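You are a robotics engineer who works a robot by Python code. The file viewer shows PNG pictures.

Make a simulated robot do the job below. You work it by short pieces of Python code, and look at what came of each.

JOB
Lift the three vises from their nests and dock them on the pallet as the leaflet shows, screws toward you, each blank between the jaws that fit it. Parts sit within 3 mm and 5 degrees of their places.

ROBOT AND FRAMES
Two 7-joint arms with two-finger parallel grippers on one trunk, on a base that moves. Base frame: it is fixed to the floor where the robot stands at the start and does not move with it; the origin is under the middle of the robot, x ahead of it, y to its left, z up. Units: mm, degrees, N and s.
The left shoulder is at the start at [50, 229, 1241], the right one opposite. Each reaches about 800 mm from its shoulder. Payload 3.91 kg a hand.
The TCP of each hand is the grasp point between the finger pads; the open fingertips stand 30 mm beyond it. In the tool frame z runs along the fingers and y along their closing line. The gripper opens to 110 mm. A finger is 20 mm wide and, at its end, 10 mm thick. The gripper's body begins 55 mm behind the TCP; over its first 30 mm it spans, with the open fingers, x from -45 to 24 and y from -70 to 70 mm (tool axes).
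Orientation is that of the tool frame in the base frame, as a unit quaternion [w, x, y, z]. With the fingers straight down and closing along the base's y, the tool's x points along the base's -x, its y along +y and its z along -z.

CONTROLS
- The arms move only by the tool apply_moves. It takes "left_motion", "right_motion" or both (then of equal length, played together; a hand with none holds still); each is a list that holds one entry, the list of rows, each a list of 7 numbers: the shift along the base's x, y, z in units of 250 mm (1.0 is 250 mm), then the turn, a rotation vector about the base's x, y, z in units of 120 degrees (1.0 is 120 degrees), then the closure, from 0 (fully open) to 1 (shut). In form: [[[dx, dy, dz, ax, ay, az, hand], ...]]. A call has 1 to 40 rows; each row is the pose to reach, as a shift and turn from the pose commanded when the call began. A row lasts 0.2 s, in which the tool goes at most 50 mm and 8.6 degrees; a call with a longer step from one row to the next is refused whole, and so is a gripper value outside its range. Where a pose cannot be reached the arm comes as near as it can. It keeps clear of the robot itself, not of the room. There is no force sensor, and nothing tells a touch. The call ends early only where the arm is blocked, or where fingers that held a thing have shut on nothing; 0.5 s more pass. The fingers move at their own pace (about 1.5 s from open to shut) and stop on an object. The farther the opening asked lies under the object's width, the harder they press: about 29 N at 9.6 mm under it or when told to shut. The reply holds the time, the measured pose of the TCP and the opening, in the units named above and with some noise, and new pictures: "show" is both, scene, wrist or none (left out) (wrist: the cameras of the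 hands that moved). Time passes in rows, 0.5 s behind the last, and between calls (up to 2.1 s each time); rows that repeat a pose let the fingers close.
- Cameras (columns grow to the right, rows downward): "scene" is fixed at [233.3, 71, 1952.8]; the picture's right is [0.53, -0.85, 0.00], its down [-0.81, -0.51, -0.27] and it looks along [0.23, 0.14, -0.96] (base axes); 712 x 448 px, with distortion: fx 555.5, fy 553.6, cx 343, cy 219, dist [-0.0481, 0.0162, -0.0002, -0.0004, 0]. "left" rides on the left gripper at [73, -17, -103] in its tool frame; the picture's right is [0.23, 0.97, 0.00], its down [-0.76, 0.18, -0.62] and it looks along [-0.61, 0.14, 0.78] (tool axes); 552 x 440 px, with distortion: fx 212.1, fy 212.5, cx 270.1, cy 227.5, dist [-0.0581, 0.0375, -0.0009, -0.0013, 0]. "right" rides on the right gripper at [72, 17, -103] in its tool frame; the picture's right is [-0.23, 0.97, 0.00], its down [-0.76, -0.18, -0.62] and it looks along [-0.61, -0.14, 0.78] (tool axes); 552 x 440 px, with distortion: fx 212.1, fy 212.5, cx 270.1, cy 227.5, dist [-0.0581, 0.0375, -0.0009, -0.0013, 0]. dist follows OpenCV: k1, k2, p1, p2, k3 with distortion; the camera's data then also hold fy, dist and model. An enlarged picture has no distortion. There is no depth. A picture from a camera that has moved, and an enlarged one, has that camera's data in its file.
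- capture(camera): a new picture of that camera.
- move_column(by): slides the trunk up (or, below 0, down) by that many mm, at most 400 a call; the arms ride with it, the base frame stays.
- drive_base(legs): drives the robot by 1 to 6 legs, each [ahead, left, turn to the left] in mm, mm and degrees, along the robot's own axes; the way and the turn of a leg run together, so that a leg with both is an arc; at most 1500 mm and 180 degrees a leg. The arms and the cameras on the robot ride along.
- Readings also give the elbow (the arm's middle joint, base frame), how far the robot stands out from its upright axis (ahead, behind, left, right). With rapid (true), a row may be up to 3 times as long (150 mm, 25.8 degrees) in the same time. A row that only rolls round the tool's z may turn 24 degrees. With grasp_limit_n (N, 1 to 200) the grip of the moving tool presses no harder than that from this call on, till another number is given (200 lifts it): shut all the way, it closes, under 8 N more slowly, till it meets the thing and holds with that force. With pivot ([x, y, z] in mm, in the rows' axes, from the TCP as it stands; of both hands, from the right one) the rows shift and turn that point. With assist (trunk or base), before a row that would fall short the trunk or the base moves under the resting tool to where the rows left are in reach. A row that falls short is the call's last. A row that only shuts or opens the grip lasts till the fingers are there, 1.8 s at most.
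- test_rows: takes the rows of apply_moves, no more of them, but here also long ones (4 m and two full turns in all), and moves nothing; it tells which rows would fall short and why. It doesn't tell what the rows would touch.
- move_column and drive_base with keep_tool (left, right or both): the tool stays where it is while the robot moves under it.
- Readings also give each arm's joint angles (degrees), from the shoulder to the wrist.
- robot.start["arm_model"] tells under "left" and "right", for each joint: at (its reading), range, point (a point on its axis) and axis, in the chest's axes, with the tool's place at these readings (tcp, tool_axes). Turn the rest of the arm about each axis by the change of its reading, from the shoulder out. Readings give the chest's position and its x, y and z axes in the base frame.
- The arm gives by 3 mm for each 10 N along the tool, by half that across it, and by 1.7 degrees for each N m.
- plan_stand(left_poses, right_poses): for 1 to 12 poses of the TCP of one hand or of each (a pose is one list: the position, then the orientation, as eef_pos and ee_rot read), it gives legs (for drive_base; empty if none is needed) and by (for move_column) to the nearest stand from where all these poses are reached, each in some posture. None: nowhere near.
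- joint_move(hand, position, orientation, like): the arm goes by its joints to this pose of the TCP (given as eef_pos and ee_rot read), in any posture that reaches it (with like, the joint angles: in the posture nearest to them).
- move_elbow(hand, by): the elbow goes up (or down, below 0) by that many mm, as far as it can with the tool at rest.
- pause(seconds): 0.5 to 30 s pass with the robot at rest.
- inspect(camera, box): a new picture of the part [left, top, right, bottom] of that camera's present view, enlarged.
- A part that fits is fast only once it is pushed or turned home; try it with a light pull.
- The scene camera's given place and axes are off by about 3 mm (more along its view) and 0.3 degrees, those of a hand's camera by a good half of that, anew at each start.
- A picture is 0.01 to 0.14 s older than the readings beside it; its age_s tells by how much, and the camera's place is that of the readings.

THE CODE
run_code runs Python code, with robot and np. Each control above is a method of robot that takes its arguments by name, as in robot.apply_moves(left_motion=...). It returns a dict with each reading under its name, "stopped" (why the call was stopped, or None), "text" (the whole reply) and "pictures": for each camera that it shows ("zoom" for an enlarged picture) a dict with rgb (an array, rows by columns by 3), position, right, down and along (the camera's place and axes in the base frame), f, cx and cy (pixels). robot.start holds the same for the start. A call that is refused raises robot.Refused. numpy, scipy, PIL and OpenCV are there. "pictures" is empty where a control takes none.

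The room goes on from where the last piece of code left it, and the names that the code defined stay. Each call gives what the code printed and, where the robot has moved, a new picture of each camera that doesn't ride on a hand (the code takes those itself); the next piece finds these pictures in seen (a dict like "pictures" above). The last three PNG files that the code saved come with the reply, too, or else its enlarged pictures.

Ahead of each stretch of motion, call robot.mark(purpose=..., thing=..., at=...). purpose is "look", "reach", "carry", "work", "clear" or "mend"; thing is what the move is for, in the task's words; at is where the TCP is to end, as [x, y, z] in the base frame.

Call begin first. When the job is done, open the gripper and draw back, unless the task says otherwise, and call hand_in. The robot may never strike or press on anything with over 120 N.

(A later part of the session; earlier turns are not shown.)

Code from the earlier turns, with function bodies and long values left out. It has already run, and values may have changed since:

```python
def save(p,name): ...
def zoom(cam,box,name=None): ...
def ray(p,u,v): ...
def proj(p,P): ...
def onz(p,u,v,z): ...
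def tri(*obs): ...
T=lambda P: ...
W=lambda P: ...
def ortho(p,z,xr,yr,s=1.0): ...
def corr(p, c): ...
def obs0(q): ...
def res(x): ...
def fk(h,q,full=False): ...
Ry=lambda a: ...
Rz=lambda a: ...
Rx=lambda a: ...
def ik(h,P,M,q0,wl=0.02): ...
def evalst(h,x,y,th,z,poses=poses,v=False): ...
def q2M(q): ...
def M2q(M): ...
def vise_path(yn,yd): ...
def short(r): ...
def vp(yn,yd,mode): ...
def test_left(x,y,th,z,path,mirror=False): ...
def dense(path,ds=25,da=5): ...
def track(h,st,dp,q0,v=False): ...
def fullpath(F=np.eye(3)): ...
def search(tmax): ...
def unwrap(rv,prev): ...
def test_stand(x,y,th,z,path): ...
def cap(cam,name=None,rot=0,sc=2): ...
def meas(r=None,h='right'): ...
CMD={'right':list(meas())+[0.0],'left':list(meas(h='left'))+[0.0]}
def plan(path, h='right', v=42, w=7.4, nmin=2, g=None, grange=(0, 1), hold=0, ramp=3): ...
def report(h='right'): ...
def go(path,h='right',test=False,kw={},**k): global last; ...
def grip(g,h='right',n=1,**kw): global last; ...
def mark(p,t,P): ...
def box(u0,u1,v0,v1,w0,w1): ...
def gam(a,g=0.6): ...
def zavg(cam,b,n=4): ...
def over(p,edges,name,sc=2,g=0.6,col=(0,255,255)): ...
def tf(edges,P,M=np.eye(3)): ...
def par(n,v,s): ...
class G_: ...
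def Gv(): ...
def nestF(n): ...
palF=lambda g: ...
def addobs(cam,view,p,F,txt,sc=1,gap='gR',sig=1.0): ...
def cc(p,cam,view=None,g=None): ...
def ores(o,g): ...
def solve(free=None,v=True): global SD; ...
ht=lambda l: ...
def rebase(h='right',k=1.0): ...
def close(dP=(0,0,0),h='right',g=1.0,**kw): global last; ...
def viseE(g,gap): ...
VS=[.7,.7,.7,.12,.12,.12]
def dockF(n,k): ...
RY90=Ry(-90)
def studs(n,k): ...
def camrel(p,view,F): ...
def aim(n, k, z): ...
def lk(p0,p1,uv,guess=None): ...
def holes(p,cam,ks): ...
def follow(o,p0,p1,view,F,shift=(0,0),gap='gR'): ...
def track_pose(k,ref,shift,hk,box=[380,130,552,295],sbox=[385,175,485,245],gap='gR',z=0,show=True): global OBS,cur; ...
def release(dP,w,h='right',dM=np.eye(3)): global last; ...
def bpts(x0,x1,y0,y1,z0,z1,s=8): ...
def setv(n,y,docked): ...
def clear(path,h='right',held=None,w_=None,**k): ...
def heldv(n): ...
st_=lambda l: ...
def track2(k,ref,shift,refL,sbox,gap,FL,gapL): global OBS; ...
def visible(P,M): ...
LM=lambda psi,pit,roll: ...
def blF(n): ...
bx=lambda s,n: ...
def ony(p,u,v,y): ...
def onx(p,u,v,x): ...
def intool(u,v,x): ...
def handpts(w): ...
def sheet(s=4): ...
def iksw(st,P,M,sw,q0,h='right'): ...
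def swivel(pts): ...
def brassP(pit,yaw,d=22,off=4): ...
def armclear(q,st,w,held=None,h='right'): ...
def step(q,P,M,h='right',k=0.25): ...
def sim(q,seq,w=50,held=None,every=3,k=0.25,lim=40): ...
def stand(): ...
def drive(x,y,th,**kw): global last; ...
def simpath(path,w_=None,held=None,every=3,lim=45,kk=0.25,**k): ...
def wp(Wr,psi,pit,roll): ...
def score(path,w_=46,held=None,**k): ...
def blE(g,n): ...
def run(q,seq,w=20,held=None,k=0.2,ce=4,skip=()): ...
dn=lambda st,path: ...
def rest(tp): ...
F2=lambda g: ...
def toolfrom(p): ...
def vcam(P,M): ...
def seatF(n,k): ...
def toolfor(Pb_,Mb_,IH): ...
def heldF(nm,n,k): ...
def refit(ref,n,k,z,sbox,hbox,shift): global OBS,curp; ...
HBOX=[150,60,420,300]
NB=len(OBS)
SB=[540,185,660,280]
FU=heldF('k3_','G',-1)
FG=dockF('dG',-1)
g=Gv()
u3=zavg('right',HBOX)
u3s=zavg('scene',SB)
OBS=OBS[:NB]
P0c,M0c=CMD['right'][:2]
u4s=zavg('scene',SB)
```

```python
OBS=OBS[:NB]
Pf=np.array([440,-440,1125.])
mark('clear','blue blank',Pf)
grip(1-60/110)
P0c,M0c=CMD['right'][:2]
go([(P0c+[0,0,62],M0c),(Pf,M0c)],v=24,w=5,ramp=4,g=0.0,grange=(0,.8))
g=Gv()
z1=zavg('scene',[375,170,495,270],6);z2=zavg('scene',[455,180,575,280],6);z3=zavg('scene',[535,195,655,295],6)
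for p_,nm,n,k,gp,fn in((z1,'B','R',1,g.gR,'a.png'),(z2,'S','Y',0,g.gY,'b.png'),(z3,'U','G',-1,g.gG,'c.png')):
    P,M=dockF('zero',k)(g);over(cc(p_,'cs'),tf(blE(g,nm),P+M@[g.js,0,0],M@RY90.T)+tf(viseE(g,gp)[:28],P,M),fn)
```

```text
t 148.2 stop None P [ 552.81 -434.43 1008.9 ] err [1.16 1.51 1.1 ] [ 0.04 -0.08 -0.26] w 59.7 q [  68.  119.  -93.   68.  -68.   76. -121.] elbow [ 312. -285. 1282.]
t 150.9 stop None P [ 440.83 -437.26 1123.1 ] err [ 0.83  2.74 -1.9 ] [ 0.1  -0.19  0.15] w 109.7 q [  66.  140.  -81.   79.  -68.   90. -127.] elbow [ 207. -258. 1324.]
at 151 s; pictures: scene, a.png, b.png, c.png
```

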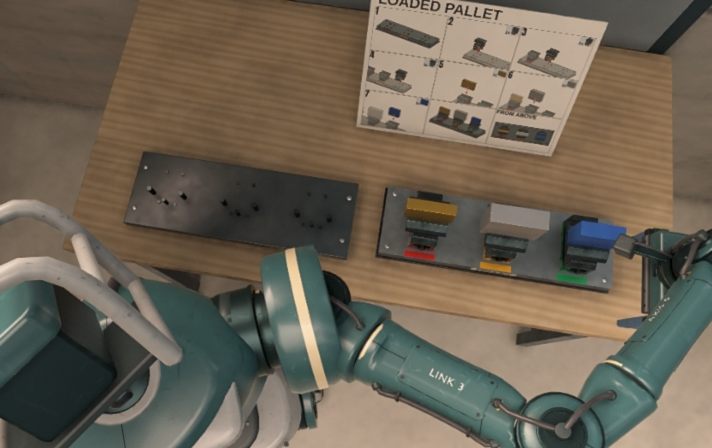

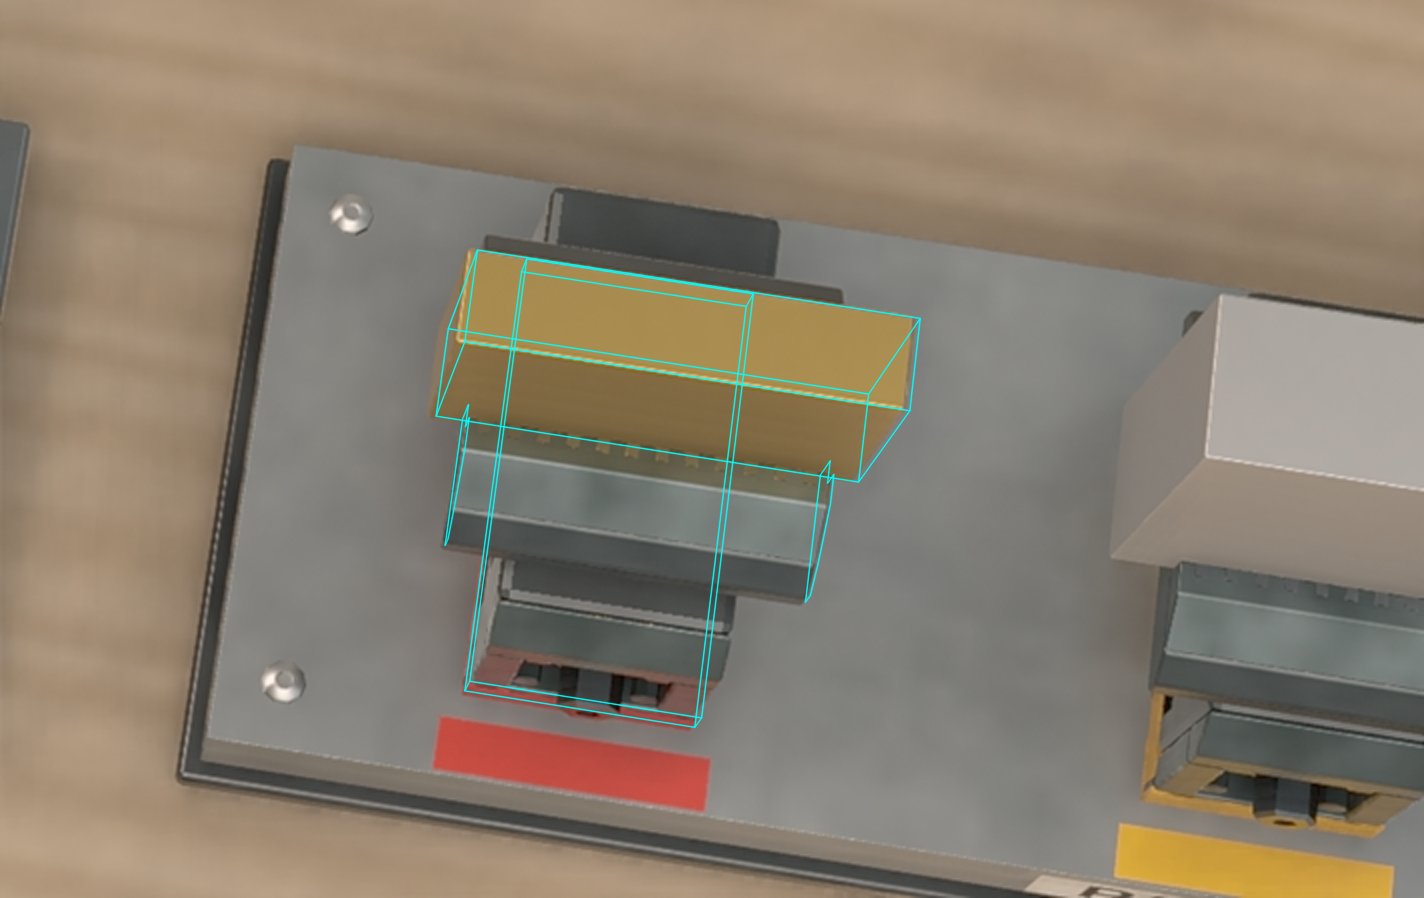

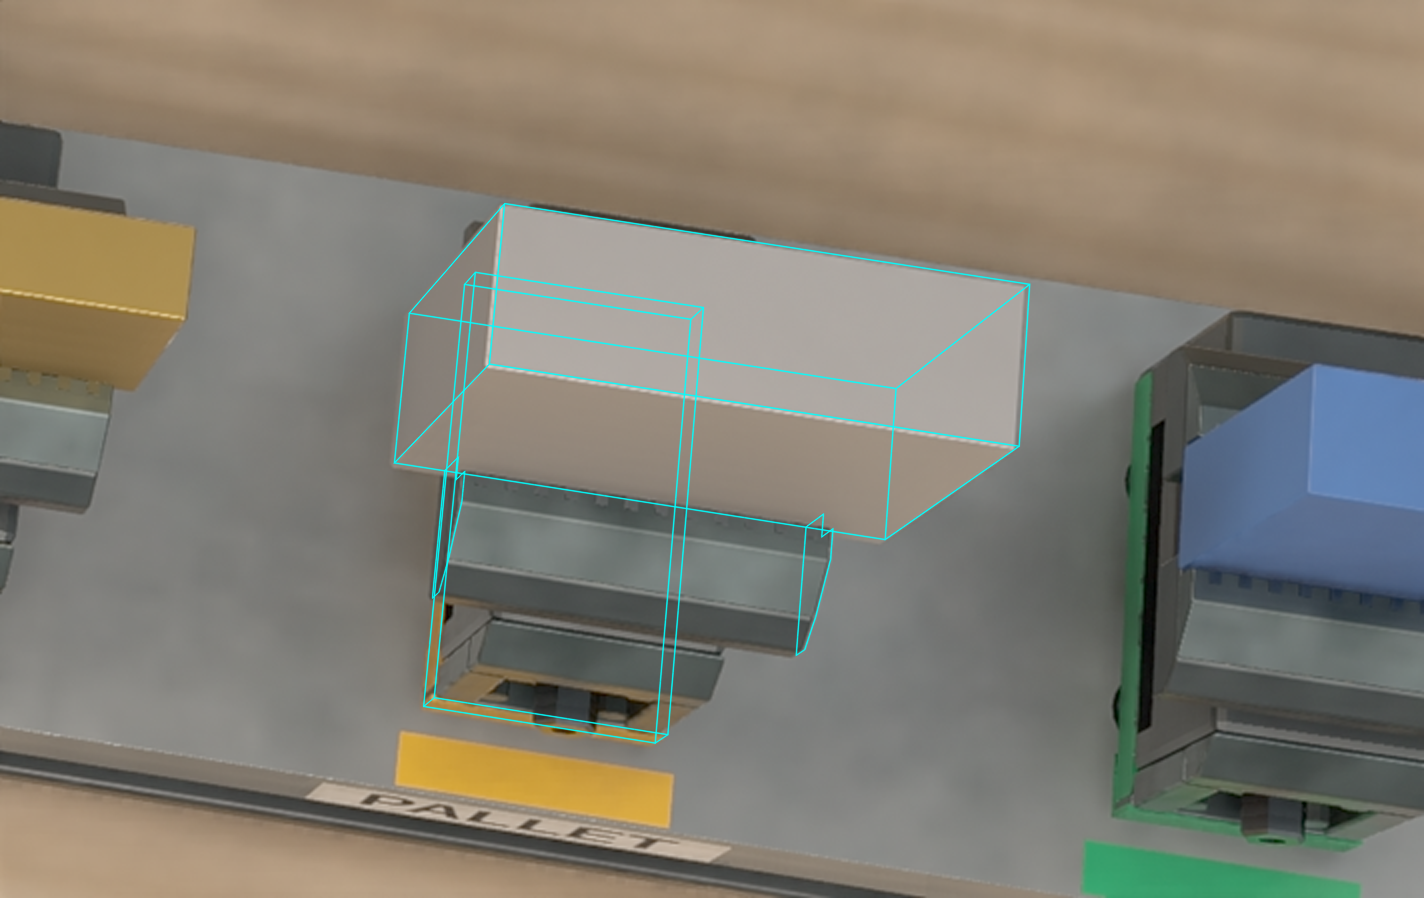

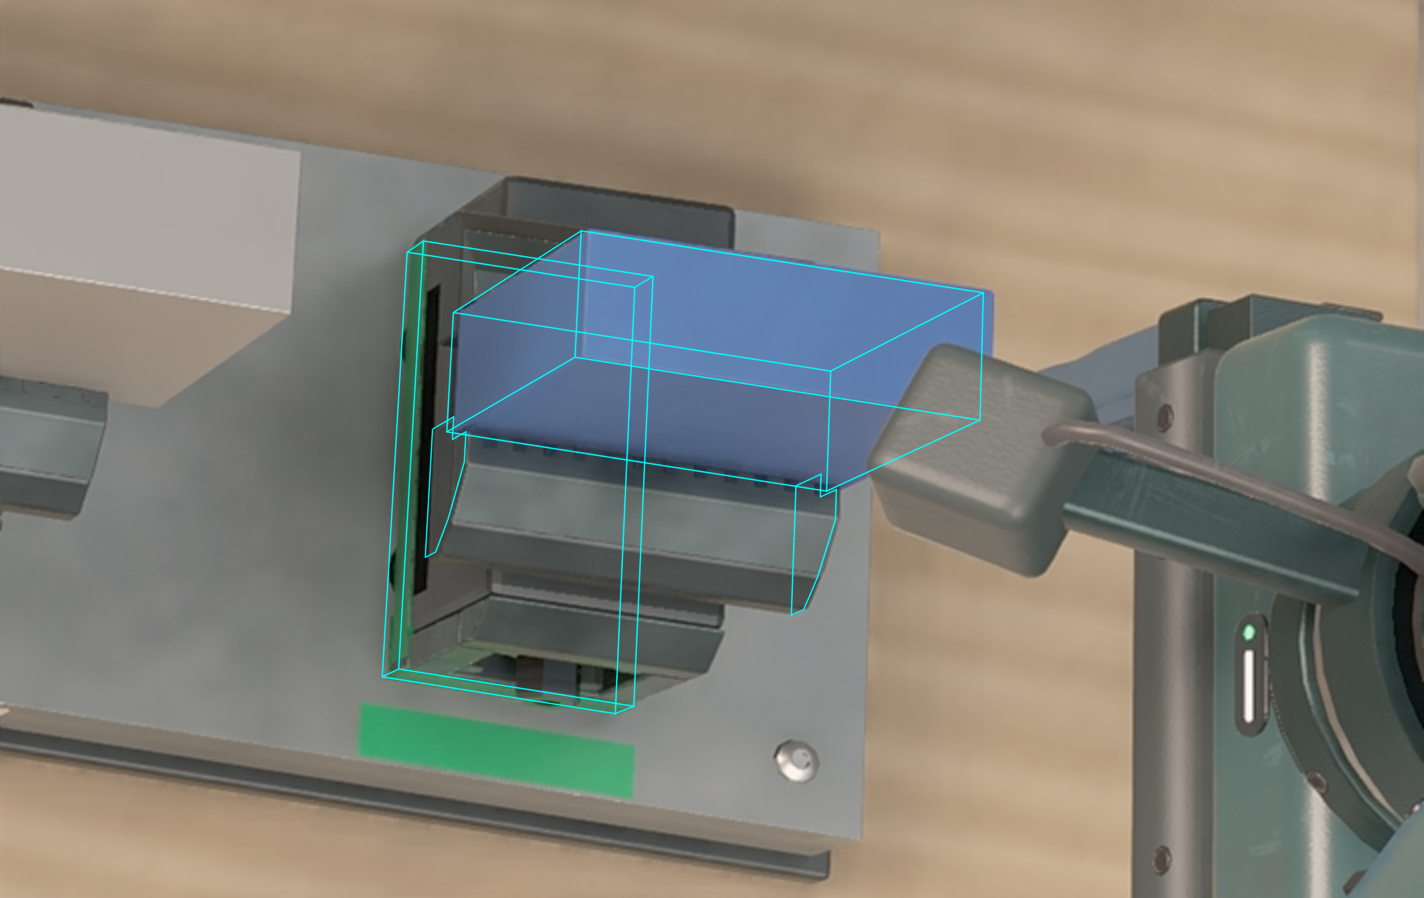

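Request:
hand_in()

```text
Handed in.
```

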